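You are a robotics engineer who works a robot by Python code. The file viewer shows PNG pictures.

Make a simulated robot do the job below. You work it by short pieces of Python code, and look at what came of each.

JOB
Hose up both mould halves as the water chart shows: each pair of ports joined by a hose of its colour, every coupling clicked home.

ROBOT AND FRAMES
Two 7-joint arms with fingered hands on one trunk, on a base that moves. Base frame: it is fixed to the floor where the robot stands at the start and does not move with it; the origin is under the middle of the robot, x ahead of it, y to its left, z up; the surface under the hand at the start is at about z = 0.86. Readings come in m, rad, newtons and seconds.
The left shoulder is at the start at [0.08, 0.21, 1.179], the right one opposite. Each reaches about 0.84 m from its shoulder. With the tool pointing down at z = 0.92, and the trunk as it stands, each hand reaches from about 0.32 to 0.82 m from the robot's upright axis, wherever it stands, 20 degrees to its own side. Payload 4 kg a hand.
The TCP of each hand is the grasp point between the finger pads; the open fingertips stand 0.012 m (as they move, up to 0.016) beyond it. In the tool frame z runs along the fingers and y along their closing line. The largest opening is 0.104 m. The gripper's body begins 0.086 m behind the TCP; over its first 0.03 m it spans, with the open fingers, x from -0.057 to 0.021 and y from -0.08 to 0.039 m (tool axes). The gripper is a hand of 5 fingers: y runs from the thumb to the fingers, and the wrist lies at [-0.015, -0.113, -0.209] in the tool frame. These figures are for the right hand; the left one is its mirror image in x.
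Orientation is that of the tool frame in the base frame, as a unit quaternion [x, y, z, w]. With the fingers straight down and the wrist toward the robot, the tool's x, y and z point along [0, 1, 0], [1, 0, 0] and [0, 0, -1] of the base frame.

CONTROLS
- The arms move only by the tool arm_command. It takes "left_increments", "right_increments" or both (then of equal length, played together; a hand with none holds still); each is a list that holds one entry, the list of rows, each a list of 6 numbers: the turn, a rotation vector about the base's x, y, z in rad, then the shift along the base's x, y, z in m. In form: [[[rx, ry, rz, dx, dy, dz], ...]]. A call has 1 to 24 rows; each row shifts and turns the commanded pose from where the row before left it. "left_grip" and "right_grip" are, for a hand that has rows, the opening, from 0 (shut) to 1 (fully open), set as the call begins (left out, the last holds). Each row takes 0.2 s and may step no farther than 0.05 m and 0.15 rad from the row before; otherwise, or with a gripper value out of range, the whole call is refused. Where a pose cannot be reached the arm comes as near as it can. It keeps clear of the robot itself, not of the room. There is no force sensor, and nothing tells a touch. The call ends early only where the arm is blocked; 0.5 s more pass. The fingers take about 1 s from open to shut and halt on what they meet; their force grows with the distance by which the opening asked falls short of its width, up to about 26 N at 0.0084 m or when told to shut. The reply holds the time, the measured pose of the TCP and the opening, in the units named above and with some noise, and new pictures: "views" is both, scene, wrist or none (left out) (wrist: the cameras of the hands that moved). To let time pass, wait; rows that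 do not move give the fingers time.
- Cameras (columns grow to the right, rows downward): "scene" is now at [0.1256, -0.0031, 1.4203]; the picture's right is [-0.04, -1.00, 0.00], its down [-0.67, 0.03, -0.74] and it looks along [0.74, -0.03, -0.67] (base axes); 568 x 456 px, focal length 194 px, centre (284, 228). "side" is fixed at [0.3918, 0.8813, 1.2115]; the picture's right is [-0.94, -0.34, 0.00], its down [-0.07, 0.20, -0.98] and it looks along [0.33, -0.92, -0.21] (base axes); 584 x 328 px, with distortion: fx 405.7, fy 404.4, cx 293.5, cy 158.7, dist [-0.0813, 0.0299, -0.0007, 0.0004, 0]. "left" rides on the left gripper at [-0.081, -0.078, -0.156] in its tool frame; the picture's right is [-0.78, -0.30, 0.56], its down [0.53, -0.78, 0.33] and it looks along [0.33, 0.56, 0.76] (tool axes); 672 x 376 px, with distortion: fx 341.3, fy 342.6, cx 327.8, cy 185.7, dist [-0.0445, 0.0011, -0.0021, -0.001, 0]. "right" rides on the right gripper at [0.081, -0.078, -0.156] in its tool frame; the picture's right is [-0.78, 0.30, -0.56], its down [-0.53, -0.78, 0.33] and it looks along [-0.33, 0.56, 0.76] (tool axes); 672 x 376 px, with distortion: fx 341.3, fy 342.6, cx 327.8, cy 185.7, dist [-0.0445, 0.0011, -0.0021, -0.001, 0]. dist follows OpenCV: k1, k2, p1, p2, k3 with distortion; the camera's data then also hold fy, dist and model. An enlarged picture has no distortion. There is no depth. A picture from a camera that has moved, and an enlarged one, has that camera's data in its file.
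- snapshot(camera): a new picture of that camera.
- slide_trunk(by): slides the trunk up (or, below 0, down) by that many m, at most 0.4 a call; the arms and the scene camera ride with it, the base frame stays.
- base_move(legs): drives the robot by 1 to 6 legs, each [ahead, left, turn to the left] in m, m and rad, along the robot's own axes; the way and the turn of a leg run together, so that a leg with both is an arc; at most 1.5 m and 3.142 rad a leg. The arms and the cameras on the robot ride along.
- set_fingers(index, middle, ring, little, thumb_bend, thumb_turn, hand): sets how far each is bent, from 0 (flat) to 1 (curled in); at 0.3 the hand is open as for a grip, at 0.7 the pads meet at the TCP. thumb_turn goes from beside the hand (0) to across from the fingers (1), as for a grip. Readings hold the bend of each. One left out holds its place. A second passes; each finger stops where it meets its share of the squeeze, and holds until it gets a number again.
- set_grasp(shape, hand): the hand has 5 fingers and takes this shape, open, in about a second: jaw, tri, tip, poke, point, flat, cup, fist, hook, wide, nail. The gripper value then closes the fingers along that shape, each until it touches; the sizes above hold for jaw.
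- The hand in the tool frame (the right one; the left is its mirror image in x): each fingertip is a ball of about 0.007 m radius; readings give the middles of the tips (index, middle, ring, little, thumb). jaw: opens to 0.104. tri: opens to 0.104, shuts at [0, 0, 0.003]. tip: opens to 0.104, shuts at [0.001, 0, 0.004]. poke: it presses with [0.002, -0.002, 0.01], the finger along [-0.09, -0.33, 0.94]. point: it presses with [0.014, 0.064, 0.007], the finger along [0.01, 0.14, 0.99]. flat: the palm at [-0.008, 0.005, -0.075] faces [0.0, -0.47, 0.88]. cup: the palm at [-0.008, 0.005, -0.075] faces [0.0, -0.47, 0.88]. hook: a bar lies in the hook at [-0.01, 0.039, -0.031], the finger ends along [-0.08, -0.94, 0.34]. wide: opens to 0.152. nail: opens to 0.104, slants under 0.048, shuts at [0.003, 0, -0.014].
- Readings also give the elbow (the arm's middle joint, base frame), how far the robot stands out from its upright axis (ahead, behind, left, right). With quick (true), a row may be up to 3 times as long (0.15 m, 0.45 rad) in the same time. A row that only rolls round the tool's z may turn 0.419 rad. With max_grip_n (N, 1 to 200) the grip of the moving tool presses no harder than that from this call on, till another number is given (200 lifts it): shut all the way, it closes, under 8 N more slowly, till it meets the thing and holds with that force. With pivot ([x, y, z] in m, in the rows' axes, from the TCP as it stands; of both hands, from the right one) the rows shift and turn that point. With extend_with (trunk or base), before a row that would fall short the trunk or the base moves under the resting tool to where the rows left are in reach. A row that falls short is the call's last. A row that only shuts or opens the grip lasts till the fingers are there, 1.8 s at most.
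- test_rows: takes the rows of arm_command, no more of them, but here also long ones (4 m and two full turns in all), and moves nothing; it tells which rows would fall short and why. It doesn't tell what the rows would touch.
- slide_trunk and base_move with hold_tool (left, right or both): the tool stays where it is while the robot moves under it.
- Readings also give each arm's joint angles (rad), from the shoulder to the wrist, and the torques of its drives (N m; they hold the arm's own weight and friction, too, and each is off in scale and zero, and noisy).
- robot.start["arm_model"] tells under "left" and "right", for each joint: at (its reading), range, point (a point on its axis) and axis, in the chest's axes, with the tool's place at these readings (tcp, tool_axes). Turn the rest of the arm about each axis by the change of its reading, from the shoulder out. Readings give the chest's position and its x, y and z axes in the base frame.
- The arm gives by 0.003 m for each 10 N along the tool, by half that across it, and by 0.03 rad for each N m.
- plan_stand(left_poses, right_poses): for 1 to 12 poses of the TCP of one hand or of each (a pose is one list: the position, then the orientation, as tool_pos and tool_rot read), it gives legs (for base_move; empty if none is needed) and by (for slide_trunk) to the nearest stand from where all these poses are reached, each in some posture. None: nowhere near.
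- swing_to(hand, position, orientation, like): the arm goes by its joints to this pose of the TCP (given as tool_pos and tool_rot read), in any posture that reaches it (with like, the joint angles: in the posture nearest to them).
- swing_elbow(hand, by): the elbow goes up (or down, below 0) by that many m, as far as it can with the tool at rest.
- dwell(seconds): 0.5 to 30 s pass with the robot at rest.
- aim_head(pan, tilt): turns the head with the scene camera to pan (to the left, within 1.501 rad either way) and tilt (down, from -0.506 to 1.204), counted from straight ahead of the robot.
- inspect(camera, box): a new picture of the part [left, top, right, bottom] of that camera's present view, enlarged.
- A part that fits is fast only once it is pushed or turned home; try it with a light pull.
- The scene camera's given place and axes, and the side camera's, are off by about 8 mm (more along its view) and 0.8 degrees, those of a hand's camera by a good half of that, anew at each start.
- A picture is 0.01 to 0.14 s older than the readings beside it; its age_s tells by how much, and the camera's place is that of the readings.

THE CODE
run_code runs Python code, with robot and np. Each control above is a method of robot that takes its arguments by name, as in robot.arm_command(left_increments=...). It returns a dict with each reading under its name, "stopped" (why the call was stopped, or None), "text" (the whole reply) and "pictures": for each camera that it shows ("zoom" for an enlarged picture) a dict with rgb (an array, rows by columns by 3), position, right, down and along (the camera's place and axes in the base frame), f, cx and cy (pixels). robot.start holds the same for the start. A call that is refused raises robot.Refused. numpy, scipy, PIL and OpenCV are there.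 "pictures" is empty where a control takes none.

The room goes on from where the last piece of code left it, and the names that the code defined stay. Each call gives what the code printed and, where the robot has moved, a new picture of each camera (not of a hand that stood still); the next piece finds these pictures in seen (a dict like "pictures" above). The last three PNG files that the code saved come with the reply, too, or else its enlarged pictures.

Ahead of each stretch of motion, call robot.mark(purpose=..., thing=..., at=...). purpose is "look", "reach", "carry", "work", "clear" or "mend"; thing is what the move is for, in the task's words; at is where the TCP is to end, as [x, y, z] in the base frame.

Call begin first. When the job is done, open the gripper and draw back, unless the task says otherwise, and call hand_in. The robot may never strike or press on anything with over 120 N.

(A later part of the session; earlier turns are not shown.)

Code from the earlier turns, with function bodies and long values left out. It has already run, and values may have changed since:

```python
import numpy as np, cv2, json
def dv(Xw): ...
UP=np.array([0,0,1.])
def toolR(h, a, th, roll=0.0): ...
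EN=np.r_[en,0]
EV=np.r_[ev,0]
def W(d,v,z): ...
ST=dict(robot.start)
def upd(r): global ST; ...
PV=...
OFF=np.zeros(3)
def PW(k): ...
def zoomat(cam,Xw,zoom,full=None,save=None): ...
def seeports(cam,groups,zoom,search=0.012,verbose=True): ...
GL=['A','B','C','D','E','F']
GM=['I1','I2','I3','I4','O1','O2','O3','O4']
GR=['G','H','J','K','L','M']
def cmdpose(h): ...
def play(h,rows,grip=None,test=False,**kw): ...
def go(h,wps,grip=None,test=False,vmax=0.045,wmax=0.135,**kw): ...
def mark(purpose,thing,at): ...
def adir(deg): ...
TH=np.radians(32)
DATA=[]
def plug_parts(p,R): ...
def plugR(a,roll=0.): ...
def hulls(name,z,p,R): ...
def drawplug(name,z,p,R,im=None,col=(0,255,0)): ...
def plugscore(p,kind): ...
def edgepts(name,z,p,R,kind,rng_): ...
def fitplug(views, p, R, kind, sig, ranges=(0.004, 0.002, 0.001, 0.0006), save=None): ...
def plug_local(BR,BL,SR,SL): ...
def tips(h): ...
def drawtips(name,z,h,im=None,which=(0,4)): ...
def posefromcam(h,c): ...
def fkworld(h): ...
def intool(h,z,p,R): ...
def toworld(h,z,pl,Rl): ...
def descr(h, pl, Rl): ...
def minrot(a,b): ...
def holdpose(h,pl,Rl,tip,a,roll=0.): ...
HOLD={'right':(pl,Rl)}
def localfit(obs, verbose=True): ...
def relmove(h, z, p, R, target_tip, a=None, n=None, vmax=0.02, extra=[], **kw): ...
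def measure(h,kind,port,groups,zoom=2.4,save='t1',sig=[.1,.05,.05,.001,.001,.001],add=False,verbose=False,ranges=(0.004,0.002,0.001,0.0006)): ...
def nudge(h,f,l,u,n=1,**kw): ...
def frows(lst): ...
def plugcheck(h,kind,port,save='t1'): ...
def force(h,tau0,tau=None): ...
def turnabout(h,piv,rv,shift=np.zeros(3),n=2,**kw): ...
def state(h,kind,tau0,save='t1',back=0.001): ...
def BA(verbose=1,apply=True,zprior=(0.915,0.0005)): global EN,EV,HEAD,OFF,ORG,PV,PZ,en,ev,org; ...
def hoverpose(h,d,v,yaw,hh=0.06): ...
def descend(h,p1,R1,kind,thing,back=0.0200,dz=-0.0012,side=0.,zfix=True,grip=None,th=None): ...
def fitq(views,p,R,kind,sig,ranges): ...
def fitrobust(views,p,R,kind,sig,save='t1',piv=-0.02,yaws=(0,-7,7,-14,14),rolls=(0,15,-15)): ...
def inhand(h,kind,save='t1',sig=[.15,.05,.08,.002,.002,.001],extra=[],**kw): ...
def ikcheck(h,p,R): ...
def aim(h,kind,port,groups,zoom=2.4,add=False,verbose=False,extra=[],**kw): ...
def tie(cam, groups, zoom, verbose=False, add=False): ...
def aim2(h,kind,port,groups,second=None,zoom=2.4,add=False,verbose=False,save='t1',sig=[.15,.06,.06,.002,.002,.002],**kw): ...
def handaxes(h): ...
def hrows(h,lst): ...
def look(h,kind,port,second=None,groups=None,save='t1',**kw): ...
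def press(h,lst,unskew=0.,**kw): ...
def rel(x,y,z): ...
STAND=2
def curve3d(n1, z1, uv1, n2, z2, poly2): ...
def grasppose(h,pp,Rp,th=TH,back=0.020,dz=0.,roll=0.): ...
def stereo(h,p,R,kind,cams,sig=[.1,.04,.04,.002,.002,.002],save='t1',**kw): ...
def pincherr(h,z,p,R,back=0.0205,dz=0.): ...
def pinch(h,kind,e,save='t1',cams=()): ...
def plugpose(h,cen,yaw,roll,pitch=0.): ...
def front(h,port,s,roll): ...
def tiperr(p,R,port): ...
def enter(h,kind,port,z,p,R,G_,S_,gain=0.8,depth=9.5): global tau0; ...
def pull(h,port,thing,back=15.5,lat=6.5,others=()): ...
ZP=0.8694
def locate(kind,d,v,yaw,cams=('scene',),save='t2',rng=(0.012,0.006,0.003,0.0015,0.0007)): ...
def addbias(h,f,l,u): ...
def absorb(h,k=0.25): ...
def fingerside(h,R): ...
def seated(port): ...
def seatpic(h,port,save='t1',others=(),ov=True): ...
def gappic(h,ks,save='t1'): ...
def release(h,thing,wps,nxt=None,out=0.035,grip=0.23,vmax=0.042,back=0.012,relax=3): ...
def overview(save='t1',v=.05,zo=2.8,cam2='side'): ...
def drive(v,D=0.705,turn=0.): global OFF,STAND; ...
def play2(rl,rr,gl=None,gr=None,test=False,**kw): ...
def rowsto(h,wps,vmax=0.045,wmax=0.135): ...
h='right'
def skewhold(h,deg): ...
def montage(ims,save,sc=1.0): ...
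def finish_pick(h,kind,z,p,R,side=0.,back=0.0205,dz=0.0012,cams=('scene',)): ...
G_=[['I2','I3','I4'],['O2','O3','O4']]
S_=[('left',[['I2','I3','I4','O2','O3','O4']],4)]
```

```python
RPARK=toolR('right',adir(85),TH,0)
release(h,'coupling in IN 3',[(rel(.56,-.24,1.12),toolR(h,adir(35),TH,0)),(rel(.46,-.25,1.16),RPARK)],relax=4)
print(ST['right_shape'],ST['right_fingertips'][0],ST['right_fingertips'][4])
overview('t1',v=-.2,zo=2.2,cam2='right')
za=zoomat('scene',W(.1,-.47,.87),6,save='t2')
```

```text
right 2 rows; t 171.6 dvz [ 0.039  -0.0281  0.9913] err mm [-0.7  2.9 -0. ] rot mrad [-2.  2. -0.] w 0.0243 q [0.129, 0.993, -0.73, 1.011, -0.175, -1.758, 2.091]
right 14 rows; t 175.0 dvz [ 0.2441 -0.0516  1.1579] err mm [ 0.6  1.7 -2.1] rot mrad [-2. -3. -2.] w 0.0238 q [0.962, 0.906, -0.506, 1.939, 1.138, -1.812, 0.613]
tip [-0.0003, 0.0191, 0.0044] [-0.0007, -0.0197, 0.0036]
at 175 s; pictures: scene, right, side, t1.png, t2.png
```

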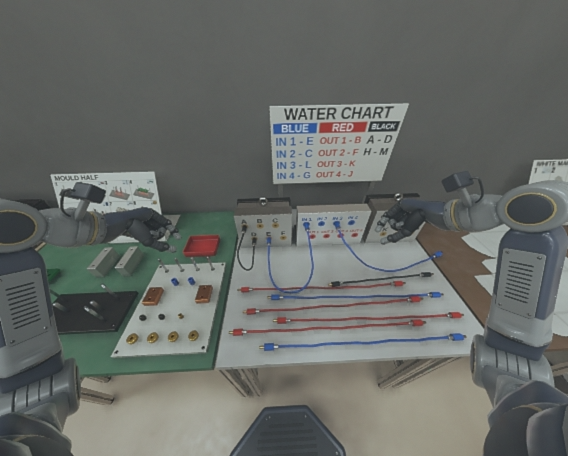

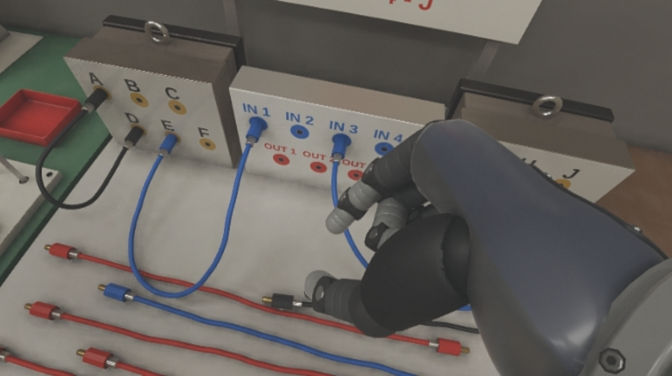

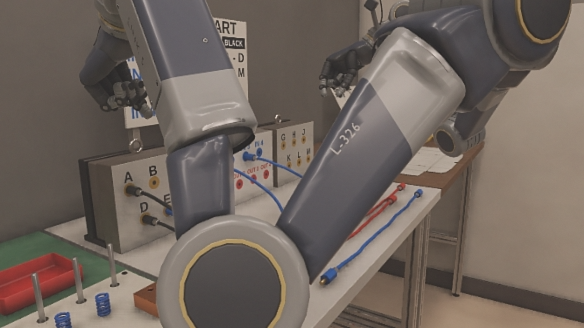

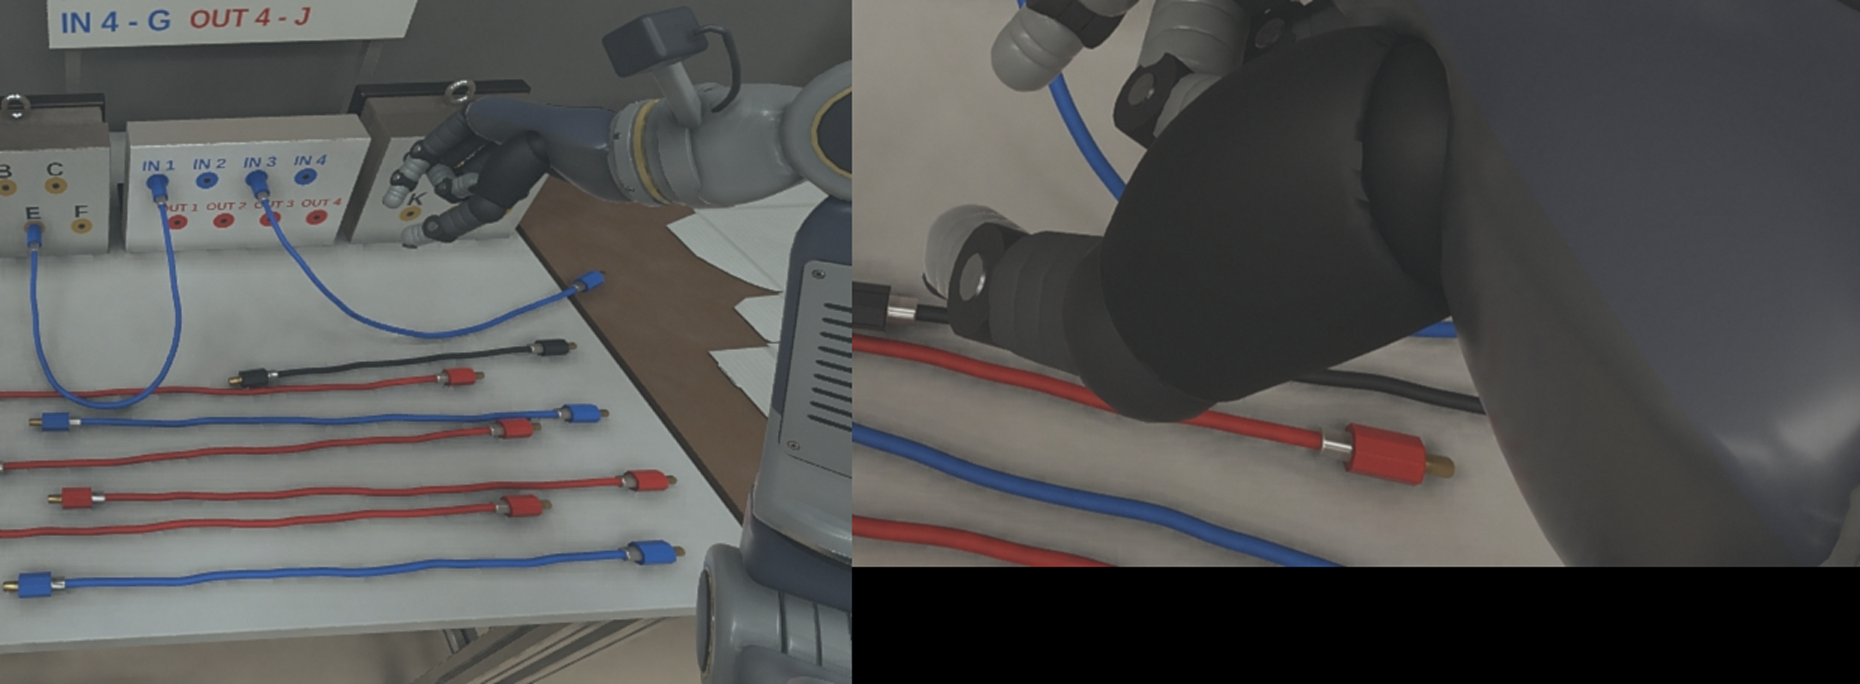

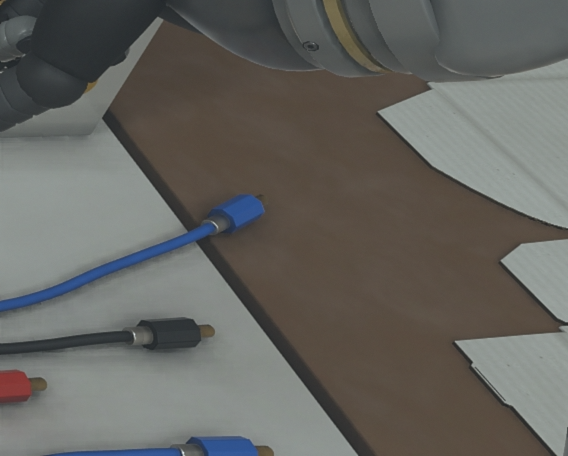

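```python
mark('reach','right coupling of second blue hose',W(.11,-.425,.873))
drive(-0.42)
print(ST['robot x, y, heading'],dv(rel(0,0,0)))
overview('t1',v=-.28,zo=2.4,cam2='right')
```

```text
base at [ 0.7016 -0.4362] turn 0.013
left cmd-meas [-0.7 -2.2  1.2]
right cmd-meas [0.  1.7 1. ]
[0.095, -0.3115, -0.206] [ 0.7016 -0.4362  0.    ]
at 179 s; pictures: scene, right, left, side, t1.png
```

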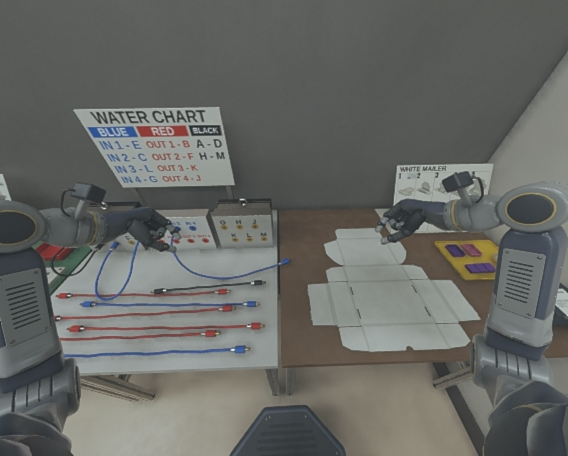

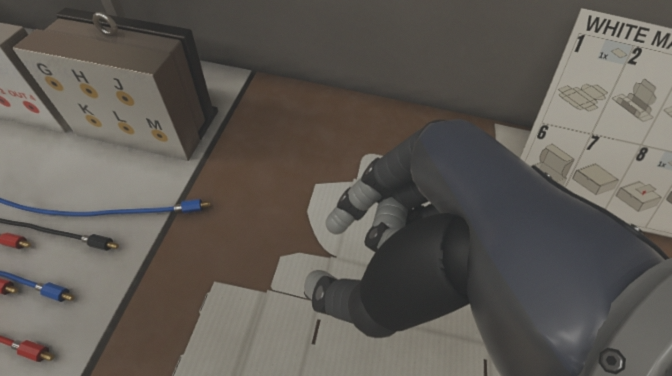

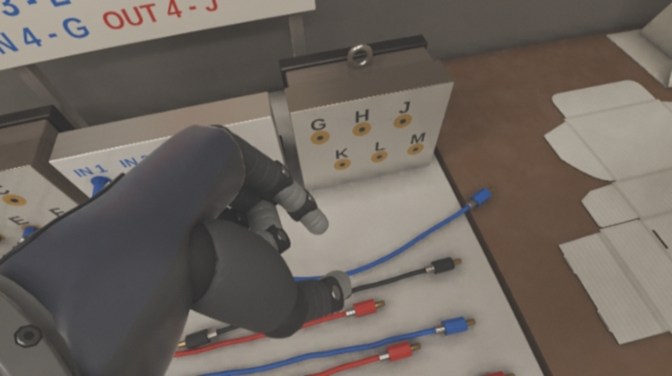

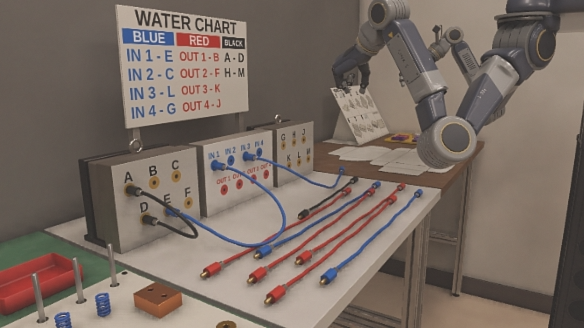

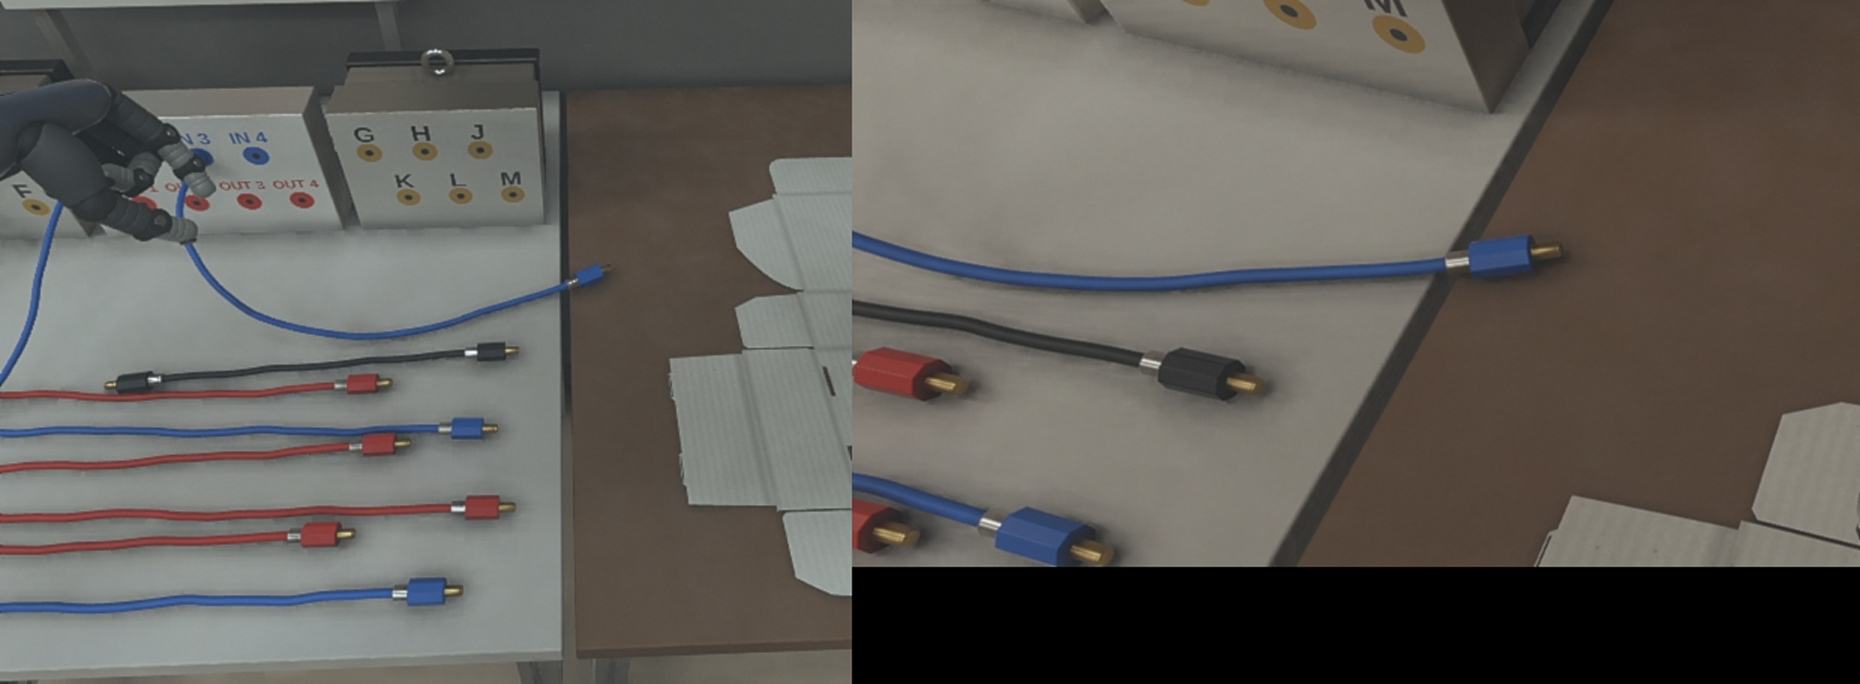

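```python
for cam,gs,zo in (('scene',[GR,['I4','O3','O4']],5),('left',[GR],3.5),('right',[GR],3.0),('side',[GR,GM,GL],5)):
    obs=seeports(cam,gs,zo,verbose=False)
    print(cam,[o[2] for o in obs])
    for o in obs: DATA.append((STAND,o,0.35))
BA()
print(OFF,{k:round(PV[k],4) for k in GR})
p=W(.085,-.447,ZP); views=[(c,zoomat(c,p,6 if c in('scene','side') else 4)) for c in ('scene','left','right')]
PP,RP=fitplug(views,p,plugR(adir(-62)),'blue',[.2,.1,.15,.015,.015,.004],ranges=(0.012,0.006,0.003,0.0015,0.0007),save='t1')
```

```text
scene ['G', 'H', 'J', 'K', 'L', 'M', 'I4', 'O3', 'O4']
left ['G', 'H', 'J', 'K', 'L', 'M']
right ['G', 'H', 'J', 'K', 'L', 'M']
side ['G', 'H', 'J', 'L', 'M', 'I1', 'I2', 'I3', 'I4', 'O1', 'O2', 'O4', 'B', 'C', 'F']
rms 0.31 scene [ 0.8746 -0.0376  0.9153 -0.2189  1.0004 -0.    ] sd [0.0005 0.0005 0.0004 0.0009 0.0007 0.0001]
scene [-5.  -5.1  8.1 -3.   2.7 13.2] sd [1.3 1.  0.8 0.8 1.  0.7]
left [-1.3  4.8  2.4  3.7 -2.6 -3.3] sd [0.9 0.9 0.9 0.5 0.5 0.6]
right [ 6.5  4.9  3.3 -3.3  0.7 -1.1] sd [0.8 0.7 0.9 0.5 0.4 0.6]
side [-3.4  3.3  7.6  0.4  1.2 -4.4] sd [1.  1.2 1.2 1.3 1.1 1.1]
stands [[-0.0, 0.2, 0.0], [0.3, -0.6, -0.0], [-0.1, 0.3, -0.0], [-0.2, 0.2, 0.1]]
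[-0.0002  0.0002  0.0001] {'G': np.float64(-0.2121), 'H': np.float64(-0.2721), 'J': np.float64(-0.3321), 'K': np.float64(-0.2421), 'L': np.float64(-0.3021), 'M': np.float64(-0.3621)}
plug [ 0.0847 -0.4463  0.8685] yaw -67.3 pitch 2.0 x [ 69.1 -37.4 -90.6  -0.5   0.6  -0.9] sd [28.2 16.6  8.3  0.1  0.1  0.2] [('scene', 61, 32, 0.98), ('left', 95, 77, 0.35), ('right', 111, 98, 0.22)]
at 179 s; pictures: t1.png
```

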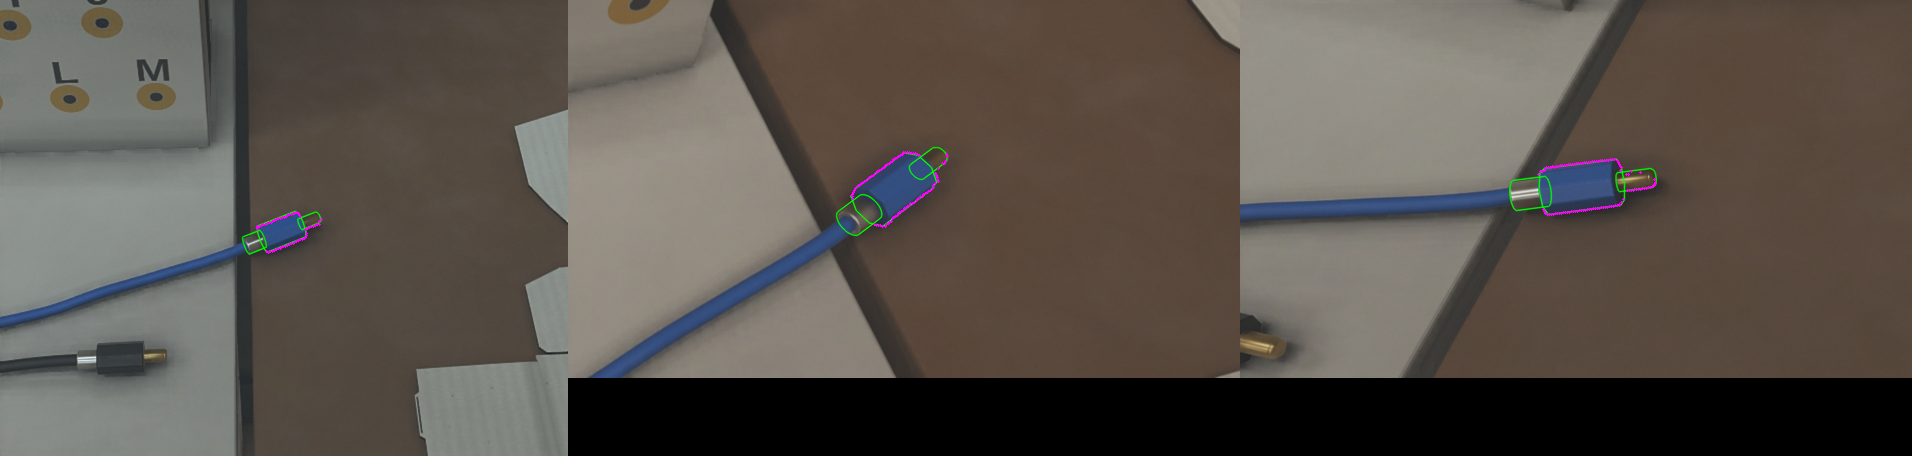

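```python
h='left'
def approach(h,kind,PP,RP,via=(),high=0.008,side=0.,roll=0.,cams=None,thing='',test=False,vmax=0.042,pre=0.05,purpose='reach'):
    R0=plugR(np.r_[RP[:2,0],0]); pg,Rg=grasppose(h,PP,R0,back=0.0205,dz=0.0012,roll=np.radians(roll))
    p1=pg+fingerside(h,R0)*side+UP*high
    w=list(via)+[(p1+(UP*0.6-Rg[:,2]*0.4)*pre,Rg),(p1,Rg)]
    print(ikcheck(h,*w[-1]))
    if test: return go(h,w,test=True,vmax=vmax)
    mark(purpose,thing,pg); go(h,w,grip=0.23,vmax=vmax,wmax=0.145); absorb(h)
    c=[('right' if h=='left' else 'left')] if cams is None else list(cams)
    z,p,R=stereo(h,PP,RP,kind,c,sig=[.08,.01,.04,.003,.003,.0005],yaws=(0,-3,3))
    print('pinch err',(np.array([EN,EV,UP])@pincherr(h,z,p,R,0.0205,0.0012)*1000).round(1))
    return z,p,R
approach(h,'blue',PP,RP,test=True)
z,p,R=approach(h,'blue',PP,RP,thing='right coupling of second blue hose')
```

```text
(array([ 0.23,  0.59, -0.93,  1.29,  0.07, -0.92,  1.35]), np.float64(0.0), np.float64(1.09))
12 every row is in reach
left fingertips at the last pose, as now bent (base frame): [[0.712, -0.43, 0.876], [0.682, -0.399, 0.916], [0.676, -0.382, 0.914], [0.673, -0.37, 0.914], [0.672, -0.436, 0.877]]
(array([ 0.23,  0.59, -0.93,  1.29,  0.07, -0.92,  1.35]), np.float64(0.0), np.float64(1.09))
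left 12 rows; t 182.2 dvz [ 0.0902 -0.4257  0.8802] err mm [ 2.9 -0.7 -0.4] rot mrad [ 3.  2. -6.] w 0.0224 q [0.26, 0.597, -0.967, 1.299, 0.086, -0.918, 1.354]
  scores [60, 63]
plug [ 0.0861 -0.447   0.8699] yaw -67.6 pitch 2.2 x [-1.  -0.3 -0.  -0.  -0.   0.1] sd [27.9  7.5  3.6  0.1  0.1  0.2] [('left', 139, 89, 0.69), ('right', 120, 103, 0.49)]
  in hand: pinch at (along,side,up) mm [-19.5   4.6   8.5] lean 29.5 skew -0.0 roll -2.2
pinch err [-4.2 -1.  -7.5]
at 182 s; pictures: scene, left, side, t1.png
```

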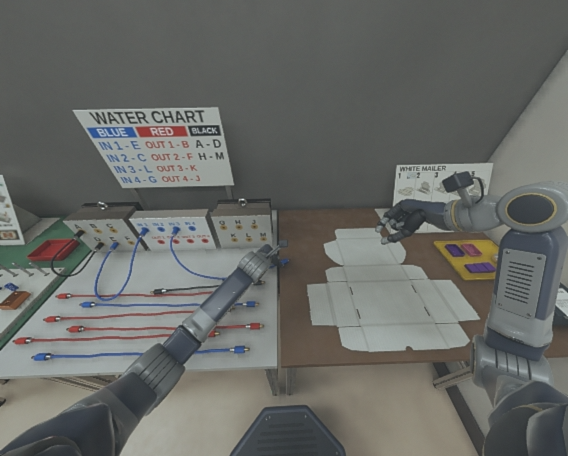

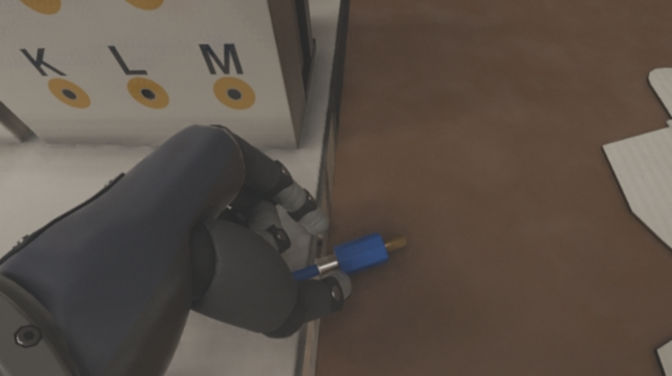

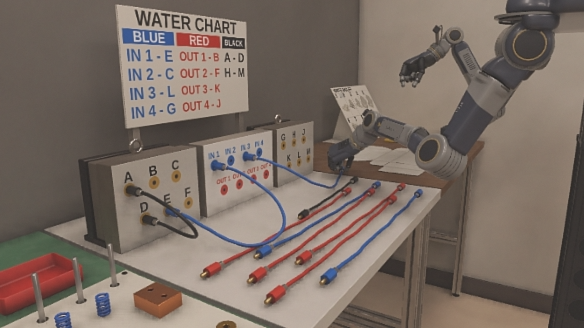

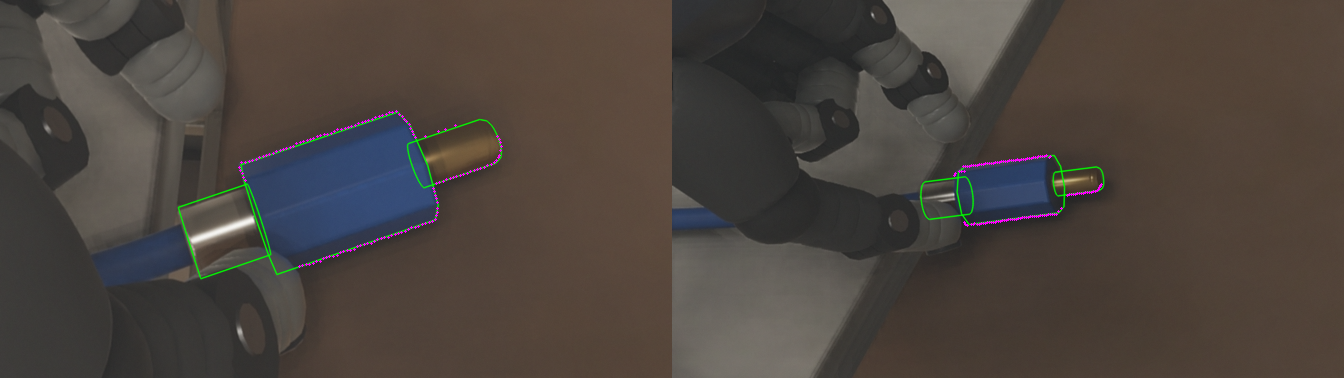

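```python
z,p,R=finish_pick(h,'blue',z,p,R,dz=0.0010,cams=('right',))
def thumbset(h,t=0.988):
    upd(robot.set_fingers(thumb_turn=t,hand=h)); print('  thumb set: tips',ST[h+'_fingertips'][0],ST[h+'_fingertips'][4],'w',ST[h+'_grip_width'])
thumbset(h,0.99)
z,p,R=inhand(h,'blue',save='t2',yaws=(0,-7,7))
```

```text
left 2 rows; t 183.0 dvz [ 0.0963 -0.4256  0.8727] err mm [ 0.2  0.6 -0.1] rot mrad [ 2.  2. -5.] w 0.0224 q [0.278, 0.583, -0.995, 1.302, 0.072, -0.902, 1.37]
left 1 rows; t 184.5 dvz [ 0.0947 -0.4263  0.8727] err mm [ 1.8 -0.1 -0.1] rot mrad [ 2.  2. -5.] w 0.0014 q [0.276, 0.585, -0.995, 1.3, 0.072, -0.904, 1.372]
  tips [-0.0012, 0.0072, 0.005] [0.001, -0.0133, 0.0032] bend [0.67, 0.97, 0.99, 1.0, 0.67, 1.0] tq [ 1.27 13.08  2.26  8.16 -0.51  0.76 -0.02] [1.05, 13.36, 1.95, 7.12, -0.51, 0.52, -0.06]
  scores [82, 99, 97, 93]
plug [ 0.0939 -0.4483  0.8744] yaw -74.0 pitch 3.3 x [13.8  1.3  2.1 -0.  -0.1  0.1] sd [30.7 10.5  4.2  0.1  0.1  0.2] [('left', 142, 133, 0.27), ('right', 114, 103, 0.23)]
  in hand: pinch at (along,side,up) mm [-20.8   3.8  -3. ] lean 28.4 skew -6.5 roll -3.9
  thumb set: tips [-0.0012, 0.0072, 0.005] [-0.0051, -0.013, 0.0036] w 0.0048
  scores [85, 105, 102, 54]
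plug [ 0.0873 -0.4481  0.8731] yaw -56.3 pitch 1.7 x [-8.6  2.  -0.4 -0.1  0.1  0.2] sd [35.1 11.3  4.3  0.2  0.2  0.7] [('left', 129, 122, 0.17)]
  in hand: pinch at (along,side,up) mm [-21.6   1.3  -6.4] lean 30.0 skew 11.2 roll -37.2
at 186 s; pictures: scene, left, side, t1.png, t2.png
```

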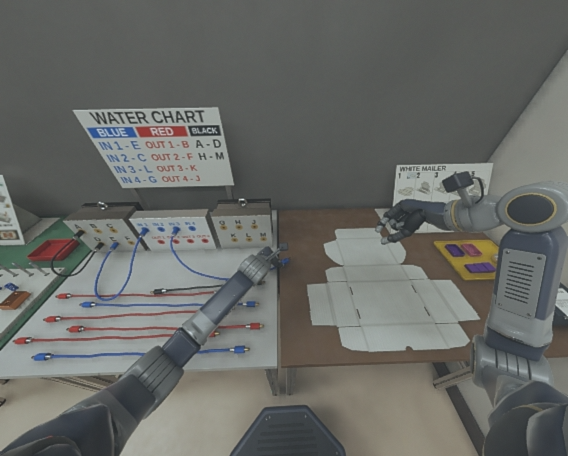

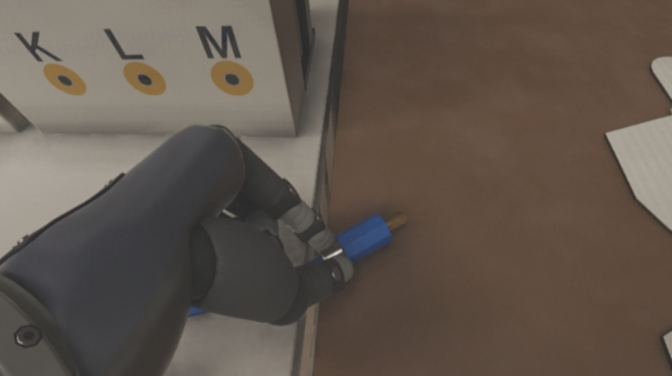

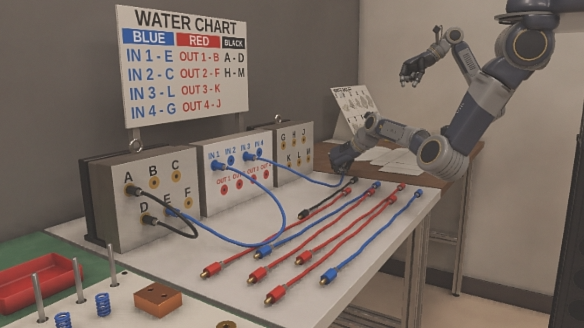

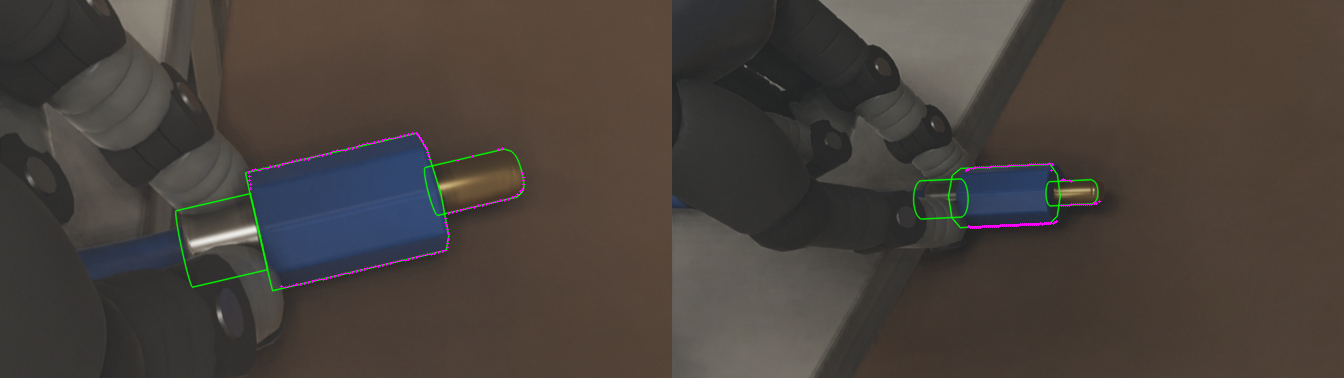

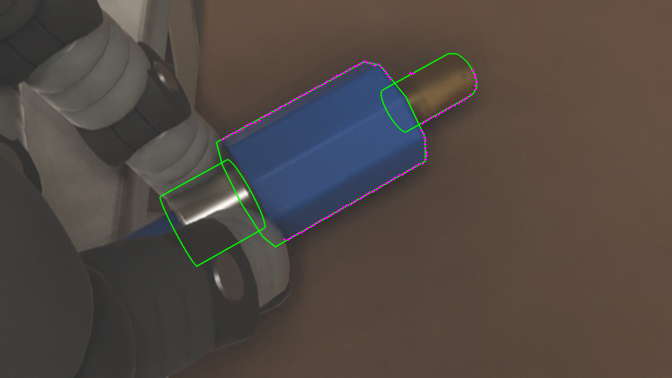

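```python
GK=[['K','L','M']]; SK=[('right',[GR],3.0)]
z,p,R=aim2(h,'blue','L',GK,SK,zoom=2.2,sig=[.15,.06,.06,.003,.003,.004])
def tiprel(h):
    pl,Rl=HOLD[h]; t=np.array(ST[h+'_fingertips'])[[0,4]]; a=Rl[:,0]
    out=[]
    for q in t:
        d=q-pl; al=d@a; n=d-a*al; u=np.cross(a,[0,1,0]); u/=np.linalg.norm(u); u*=-np.sign(u[2]); s=np.cross(u,a); s*=np.sign(s[1])
        out.append(np.round(np.array([al,n@s,n@u])*1000,1).tolist())
    print('  index, thumb centre in coupling axes (along, finger side, up):',out)
tiprel(h)
montage([drawtips(h,z) if False else z, zoomat('side',p,6)],'t2')
```

```text
tie left ['K', 'L', 'M'] shift [-1.3 -0.2 -1. ] rot [-0.5  0.1  0.5] res 0.2
  tie right ['G', 'H', 'J', 'K', 'L', 'M'] shift [-0.8 -0.   0.4] rot [ 0.6  0.3 -0.8] res 0.4
  scores [80, 79, 80, 72]
plug [ 0.0845 -0.4482  0.8707] yaw -56.7 pitch 3.0 x [-1.5 -0.4  0.1  0.  -0.  -0. ] sd [13.4  9.2  3.1  0.1  0.   0.1] [('left', 132, 96, 0.32), ('right', 135, 131, 0.18)]
  in hand: pinch at (along,side,up) mm [-22.8   2.6  -2.5] lean 28.7 skew 10.8 roll -39.1
  TIP - PORT (fwd,left,up) mm [ -69.   -169.48  -43.23]
  index, thumb centre in coupling axes (along, finger side, up): [[-20.2, 10.9, -1.1], [-21.3, -9.5, 2.0]]
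at 186 s; pictures: t1.png, t2.png
```

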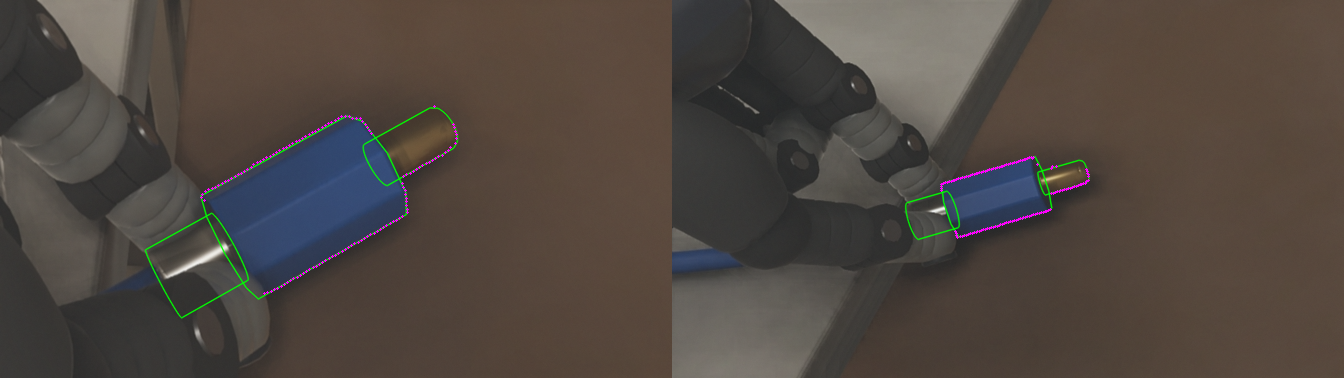

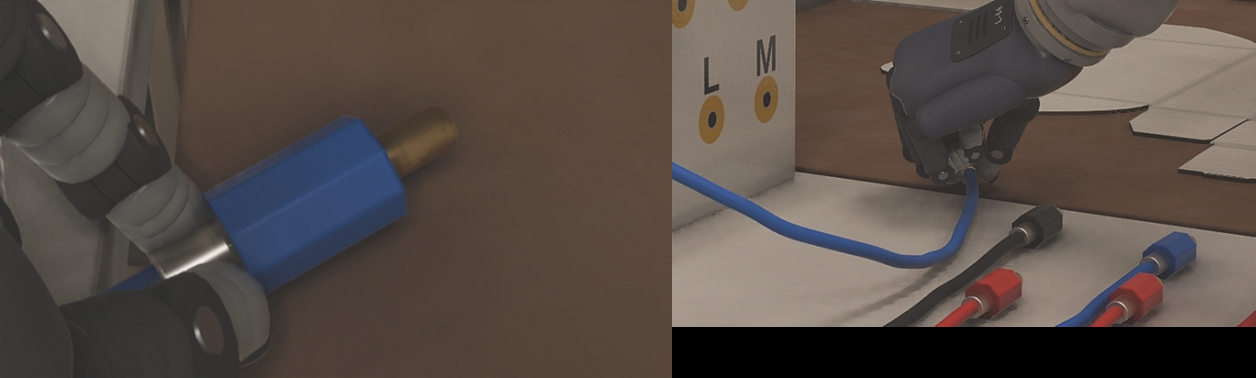

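```python
w=[plugpose(h,W(.105,-.435,.90),-55,0)]
HOLD[h]=skewhold(h,-12)
w+=[plugpose(h,W(.125,-.37,.955),-28,0),plugpose(h,W(.08,-.31,.932),-4,0),front(h,'L',0.020,0)]
for q in w: print(ikcheck(h,*q))
mark('carry','right coupling of second blue hose to L',w[-1][0])
go(h,w,vmax=0.03,wmax=0.125); absorb(h)
print(ST[h+'_fingertips'][0],ST[h+'_fingertips'][4])
G_=[['K','L','M']]; S_=[('right',[GR],3.0)]
z,p,R=aim2(h,'blue','L',G_,S_,yaws=(0,-6,6,-12,12)); tiprel(h)
```

```text
(array([ 0.3 ,  0.57, -0.98,  1.44,  0.06, -1.08,  1.34]), np.float64(0.0), np.float64(0.92))
(array([ 0.03,  0.55, -0.75,  1.58, -0.37, -1.69,  1.86]), np.float64(0.0), np.float64(0.32))
(array([-0.12,  0.69, -0.56,  1.22, -0.46, -1.76,  2.15]), np.float64(0.0), np.float64(0.24))
(array([-0.15,  0.78, -0.53,  0.99, -0.43, -1.69,  2.25]), np.float64(0.0), np.float64(0.32))
left 13 rows; t 188.7 dvz [ 0.0738 -0.2984  0.9176] err mm [ 0.   0.2 -0.5] rot mrad [ 6. -3.  3.] w 0.0048 q [-0.072, 0.819, -0.716, 1.018, -0.304, -1.728, 2.311]
[-0.0012, 0.0072, 0.005] [-0.0035, -0.0127, 0.0032]
  tie left ['L'] shift [0.6 0.5 0.4] rot [0. 0. 0.] res 0.0
  tie right ['G', 'H', 'J', 'K', 'L', 'M'] shift [-0.8  0.   0.4] rot [ 0.7  0.3 -0.7] res 0.3
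  scores [137, 136, 136, 133]
plug [ 0.0477 -0.2962  0.9159] yaw 10.5 pitch 2.3 x [ 0.3  1.6 -0.5  0.   0.   0. ] sd [12.9  7.3  2.7  0.1  0.   0.2] [('left', 159, 157, 0.1), ('right', 109, 109, 0.12)]
  in hand: pinch at (along,side,up) mm [-23.1   2.7  -2.1] lean 26.6 skew 9.2 roll -40.1
  TIP - PORT (fwd,left,up) mm [-20.15  10.77   1.65]
  index, thumb centre in coupling axes (along, finger side, up): [[-20.6, 10.8, -0.7], [-22.6, -9.1, 2.0]]
at 189 s; pictures: scene, left, side, t1.png
```

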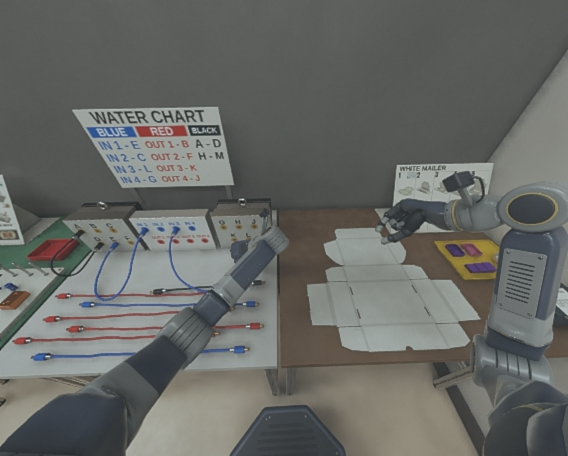

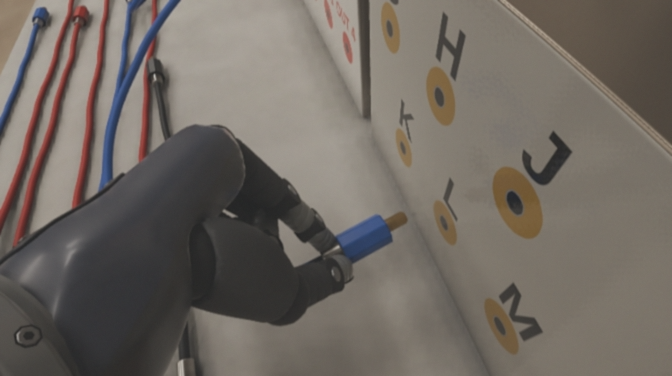

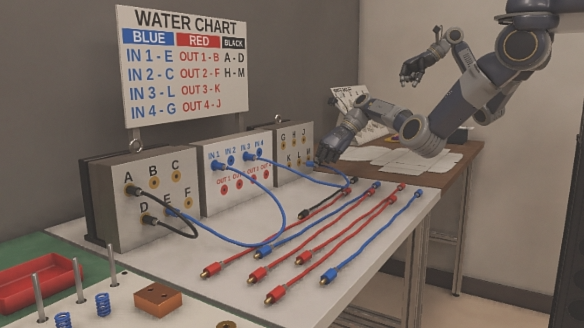

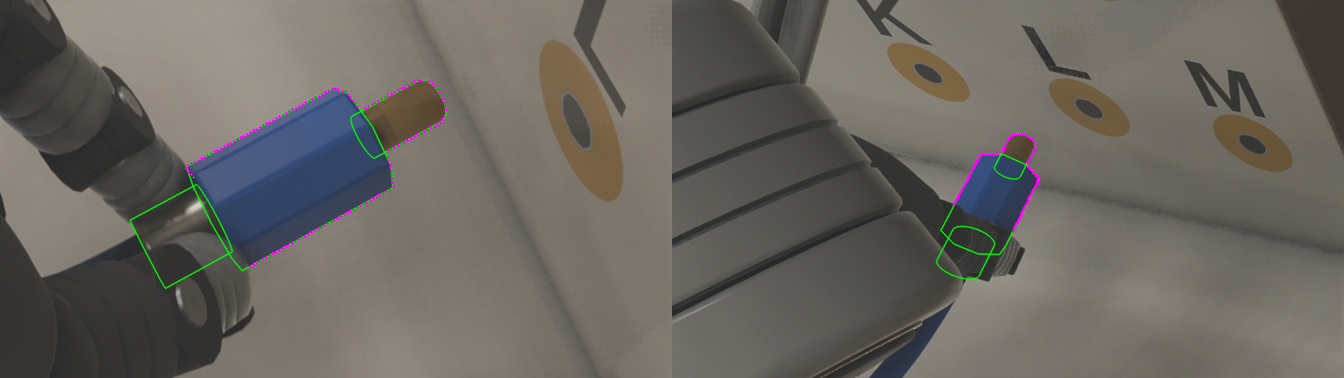

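```python
mark('work','right coupling of second blue hose into L',front(h,'L',-0.014,0)[0])
play(h,relmove(h,z,p,R,PW('L')-EN*0.003,vmax=0.008))
G_=[['K','L'],['M']]
z,p,R=aim2(h,'blue','L',G_,S_); tiprel(h)
```

```text
left 3 rows; t 189.8 dvz [ 0.0578 -0.2953  0.9184] err mm [-1.1  4.4 -0. ] rot mrad [-1.  3. -5.] w 0.0048 q [-0.007, 0.813, -0.731, 1.052, -0.26, -1.609, 2.117]
  tie left ['K', 'L', 'M'] shift [-1.1  0.6 -0.3] rot [ 0.1 -0.   0.5] res 0.5
  tie right ['G', 'H', 'J', 'K', 'L', 'M'] shift [-1.4 -0.8  1.2] rot [ 1.7 -0.3 -0.5] res 7.9
  scores [127, 127, 98, 127]
plug [ 0.0316 -0.301   0.9148] yaw 0.3 pitch 0.5 x [ 0.4  0.8 -0.3  0.  -0.  -0. ] sd [12.   7.4  2.5  0.1  0.   0.1] [('left', 160, 155, 0.18), ('right', 114, 114, 0.19)]
  in hand: pinch at (along,side,up) mm [-23.1   2.8  -1.9] lean 25.8 skew 9.8 roll -38.4
  TIP - PORT (fwd,left,up) mm [-3.53  1.1  -0.33]
  index, thumb centre in coupling axes (along, finger side, up): [[-20.6, 10.7, -0.6], [-20.9, -9.9, 3.0]]
at 190 s; pictures: scene, left, side, t1.png
```

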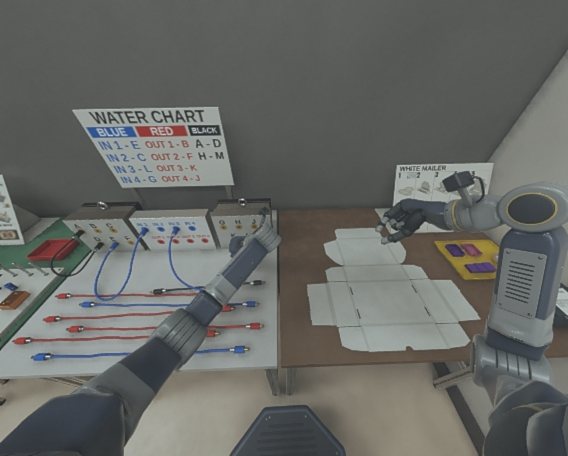

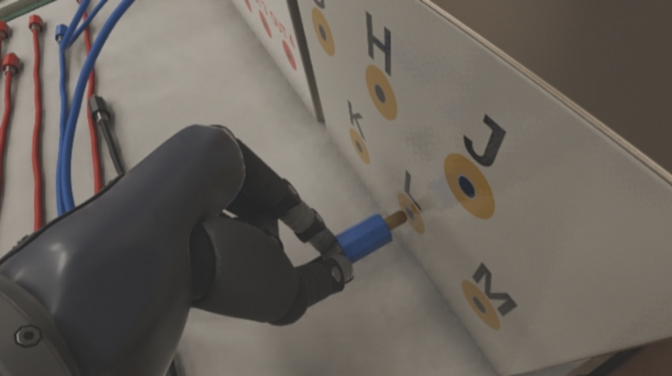

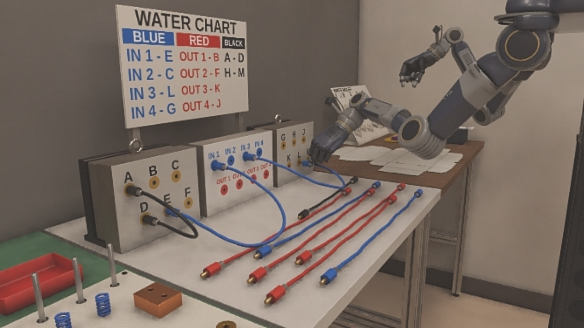

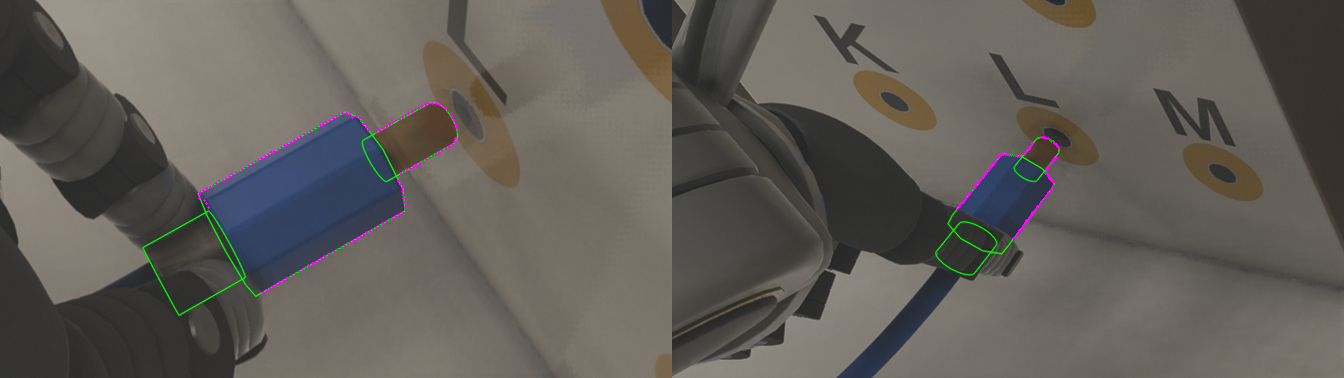

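```python
S_=[('right',[['H','J','K','M']],3.0)]; G_=[['K','H'],['M']]
z,p,R=aim2(h,'blue','L',G_,S_)
e=tiperr(p,R,'L')
if np.abs(e[1:]).max()<2: z,p,R=enter(h,'blue','L',z,p,R,G_,S_,depth=10.5)
```

```text
tie left ['K', 'H', 'M'] shift [-1.2  0.6 -0.3] rot [-0.5  0.1  0.4] res 0.2
  tie right ['H', 'J', 'K', 'M'] shift [-0.7 -0.1  0.4] rot [ 1.   0.2 -0.2] res 0.4
  scores [127, 127, 95, 127]
plug [ 0.0316 -0.301   0.9148] yaw 0.3 pitch 0.5 x [ 1.8 -0.1 -0.  -0.   0.   0. ] sd [11.9  7.5  2.5  0.1  0.   0.1] [('left', 160, 156, 0.16), ('right', 114, 113, 0.21)]
  in hand: pinch at (along,side,up) mm [-23.1   2.8  -2. ] lean 25.8 skew 9.8 roll -38.2
  TIP - PORT (fwd,left,up) mm [-3.54  1.07 -0.31]
left 4 rows; t 191.0 dvz [ 0.0456 -0.2983  0.9189] err mm [-2.9  2.2  0.2] rot mrad [ 0.  4. -3.] w 0.0045 q [-0.033, 0.853, -0.717, 0.976, -0.248, -1.578, 2.121]
  F fwd,thumbward,handward 5.2 0.5 0.1 idx [-0.0012, 0.0072, 0.005] thumb [-0.0045, -0.0135, 0.0031]
  tie left ['K', 'H', 'M'] shift [-1.8  0.9  0.6] rot [-0.3  0.6 -0.6] res 0.2
  tie right ['H', 'J', 'K', 'M'] shift [-0.1  0.7 -0.5] rot [ 0.8  0.2 -0.2] res 3.0
  scores [102, 104, 79, 105]
plug [ 0.0206 -0.302   0.9151] yaw -0.3 pitch 1.3 x [ 1.9 -1.3 -0.3  0.  -0.   0. ] sd [11.8 12.4  3.6  0.1  0.   0.1] [('left', 135, 124, 0.16), ('right', 97, 86, 0.12)]
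  in hand: pinch at (along,side,up) mm [-22.2   2.8  -1.6] lean 24.9 skew 9.1 roll -38.0
  TIP - PORT (fwd,left,up) mm [ 7.5 -0.2  0.4]
  rear is off (thumbward,handward) deg -0.3 -1.3
at 191 s; pictures: scene, left, side, t1.png
```

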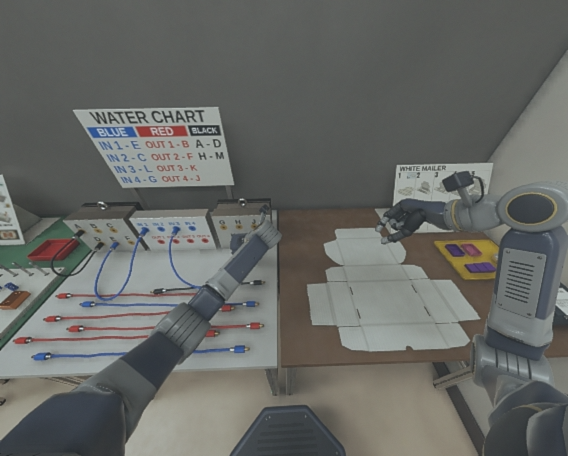

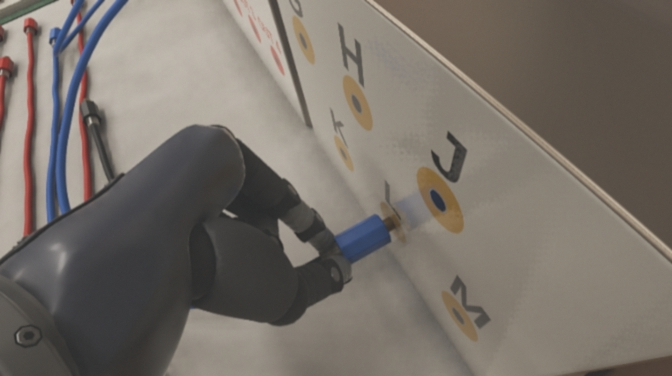

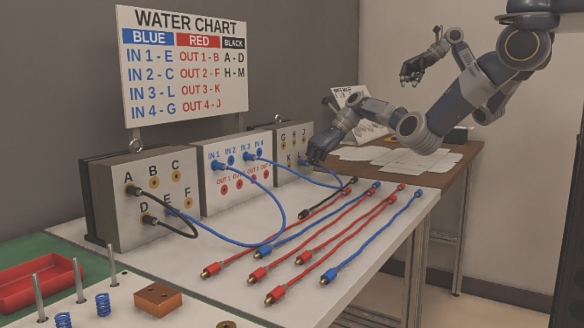

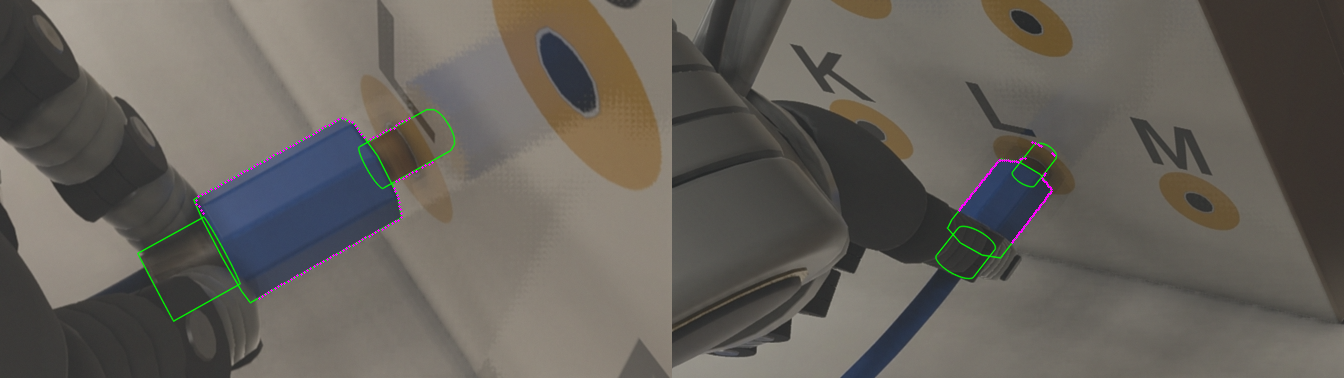

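```python
press(h,[(3.5,1.2,.7),(3.5,1.6,.3),(3,1.5,0),(3,1.0,0),(2.3,.5,0)],unskew=0)
seatpic(h,'L',others=('right','side'))
```

```text
left 5 rows; t 192.5 dvz [ 0.0367 -0.3022  0.9201] err mm [-9.3  4.   0.4] rot mrad [ 8. 14.  9.] w 0.005 q [-0.073, 0.904, -0.698, 0.876, -0.229, -1.559, 2.129]
  F fwd,thumbward,handward 23.7 4.4 -1.1 idx [0.0, 0.0102, 0.0049] thumb [-0.0012, -0.0101, 0.0027]
at 193 s; pictures: scene, left, side, t1.png
```

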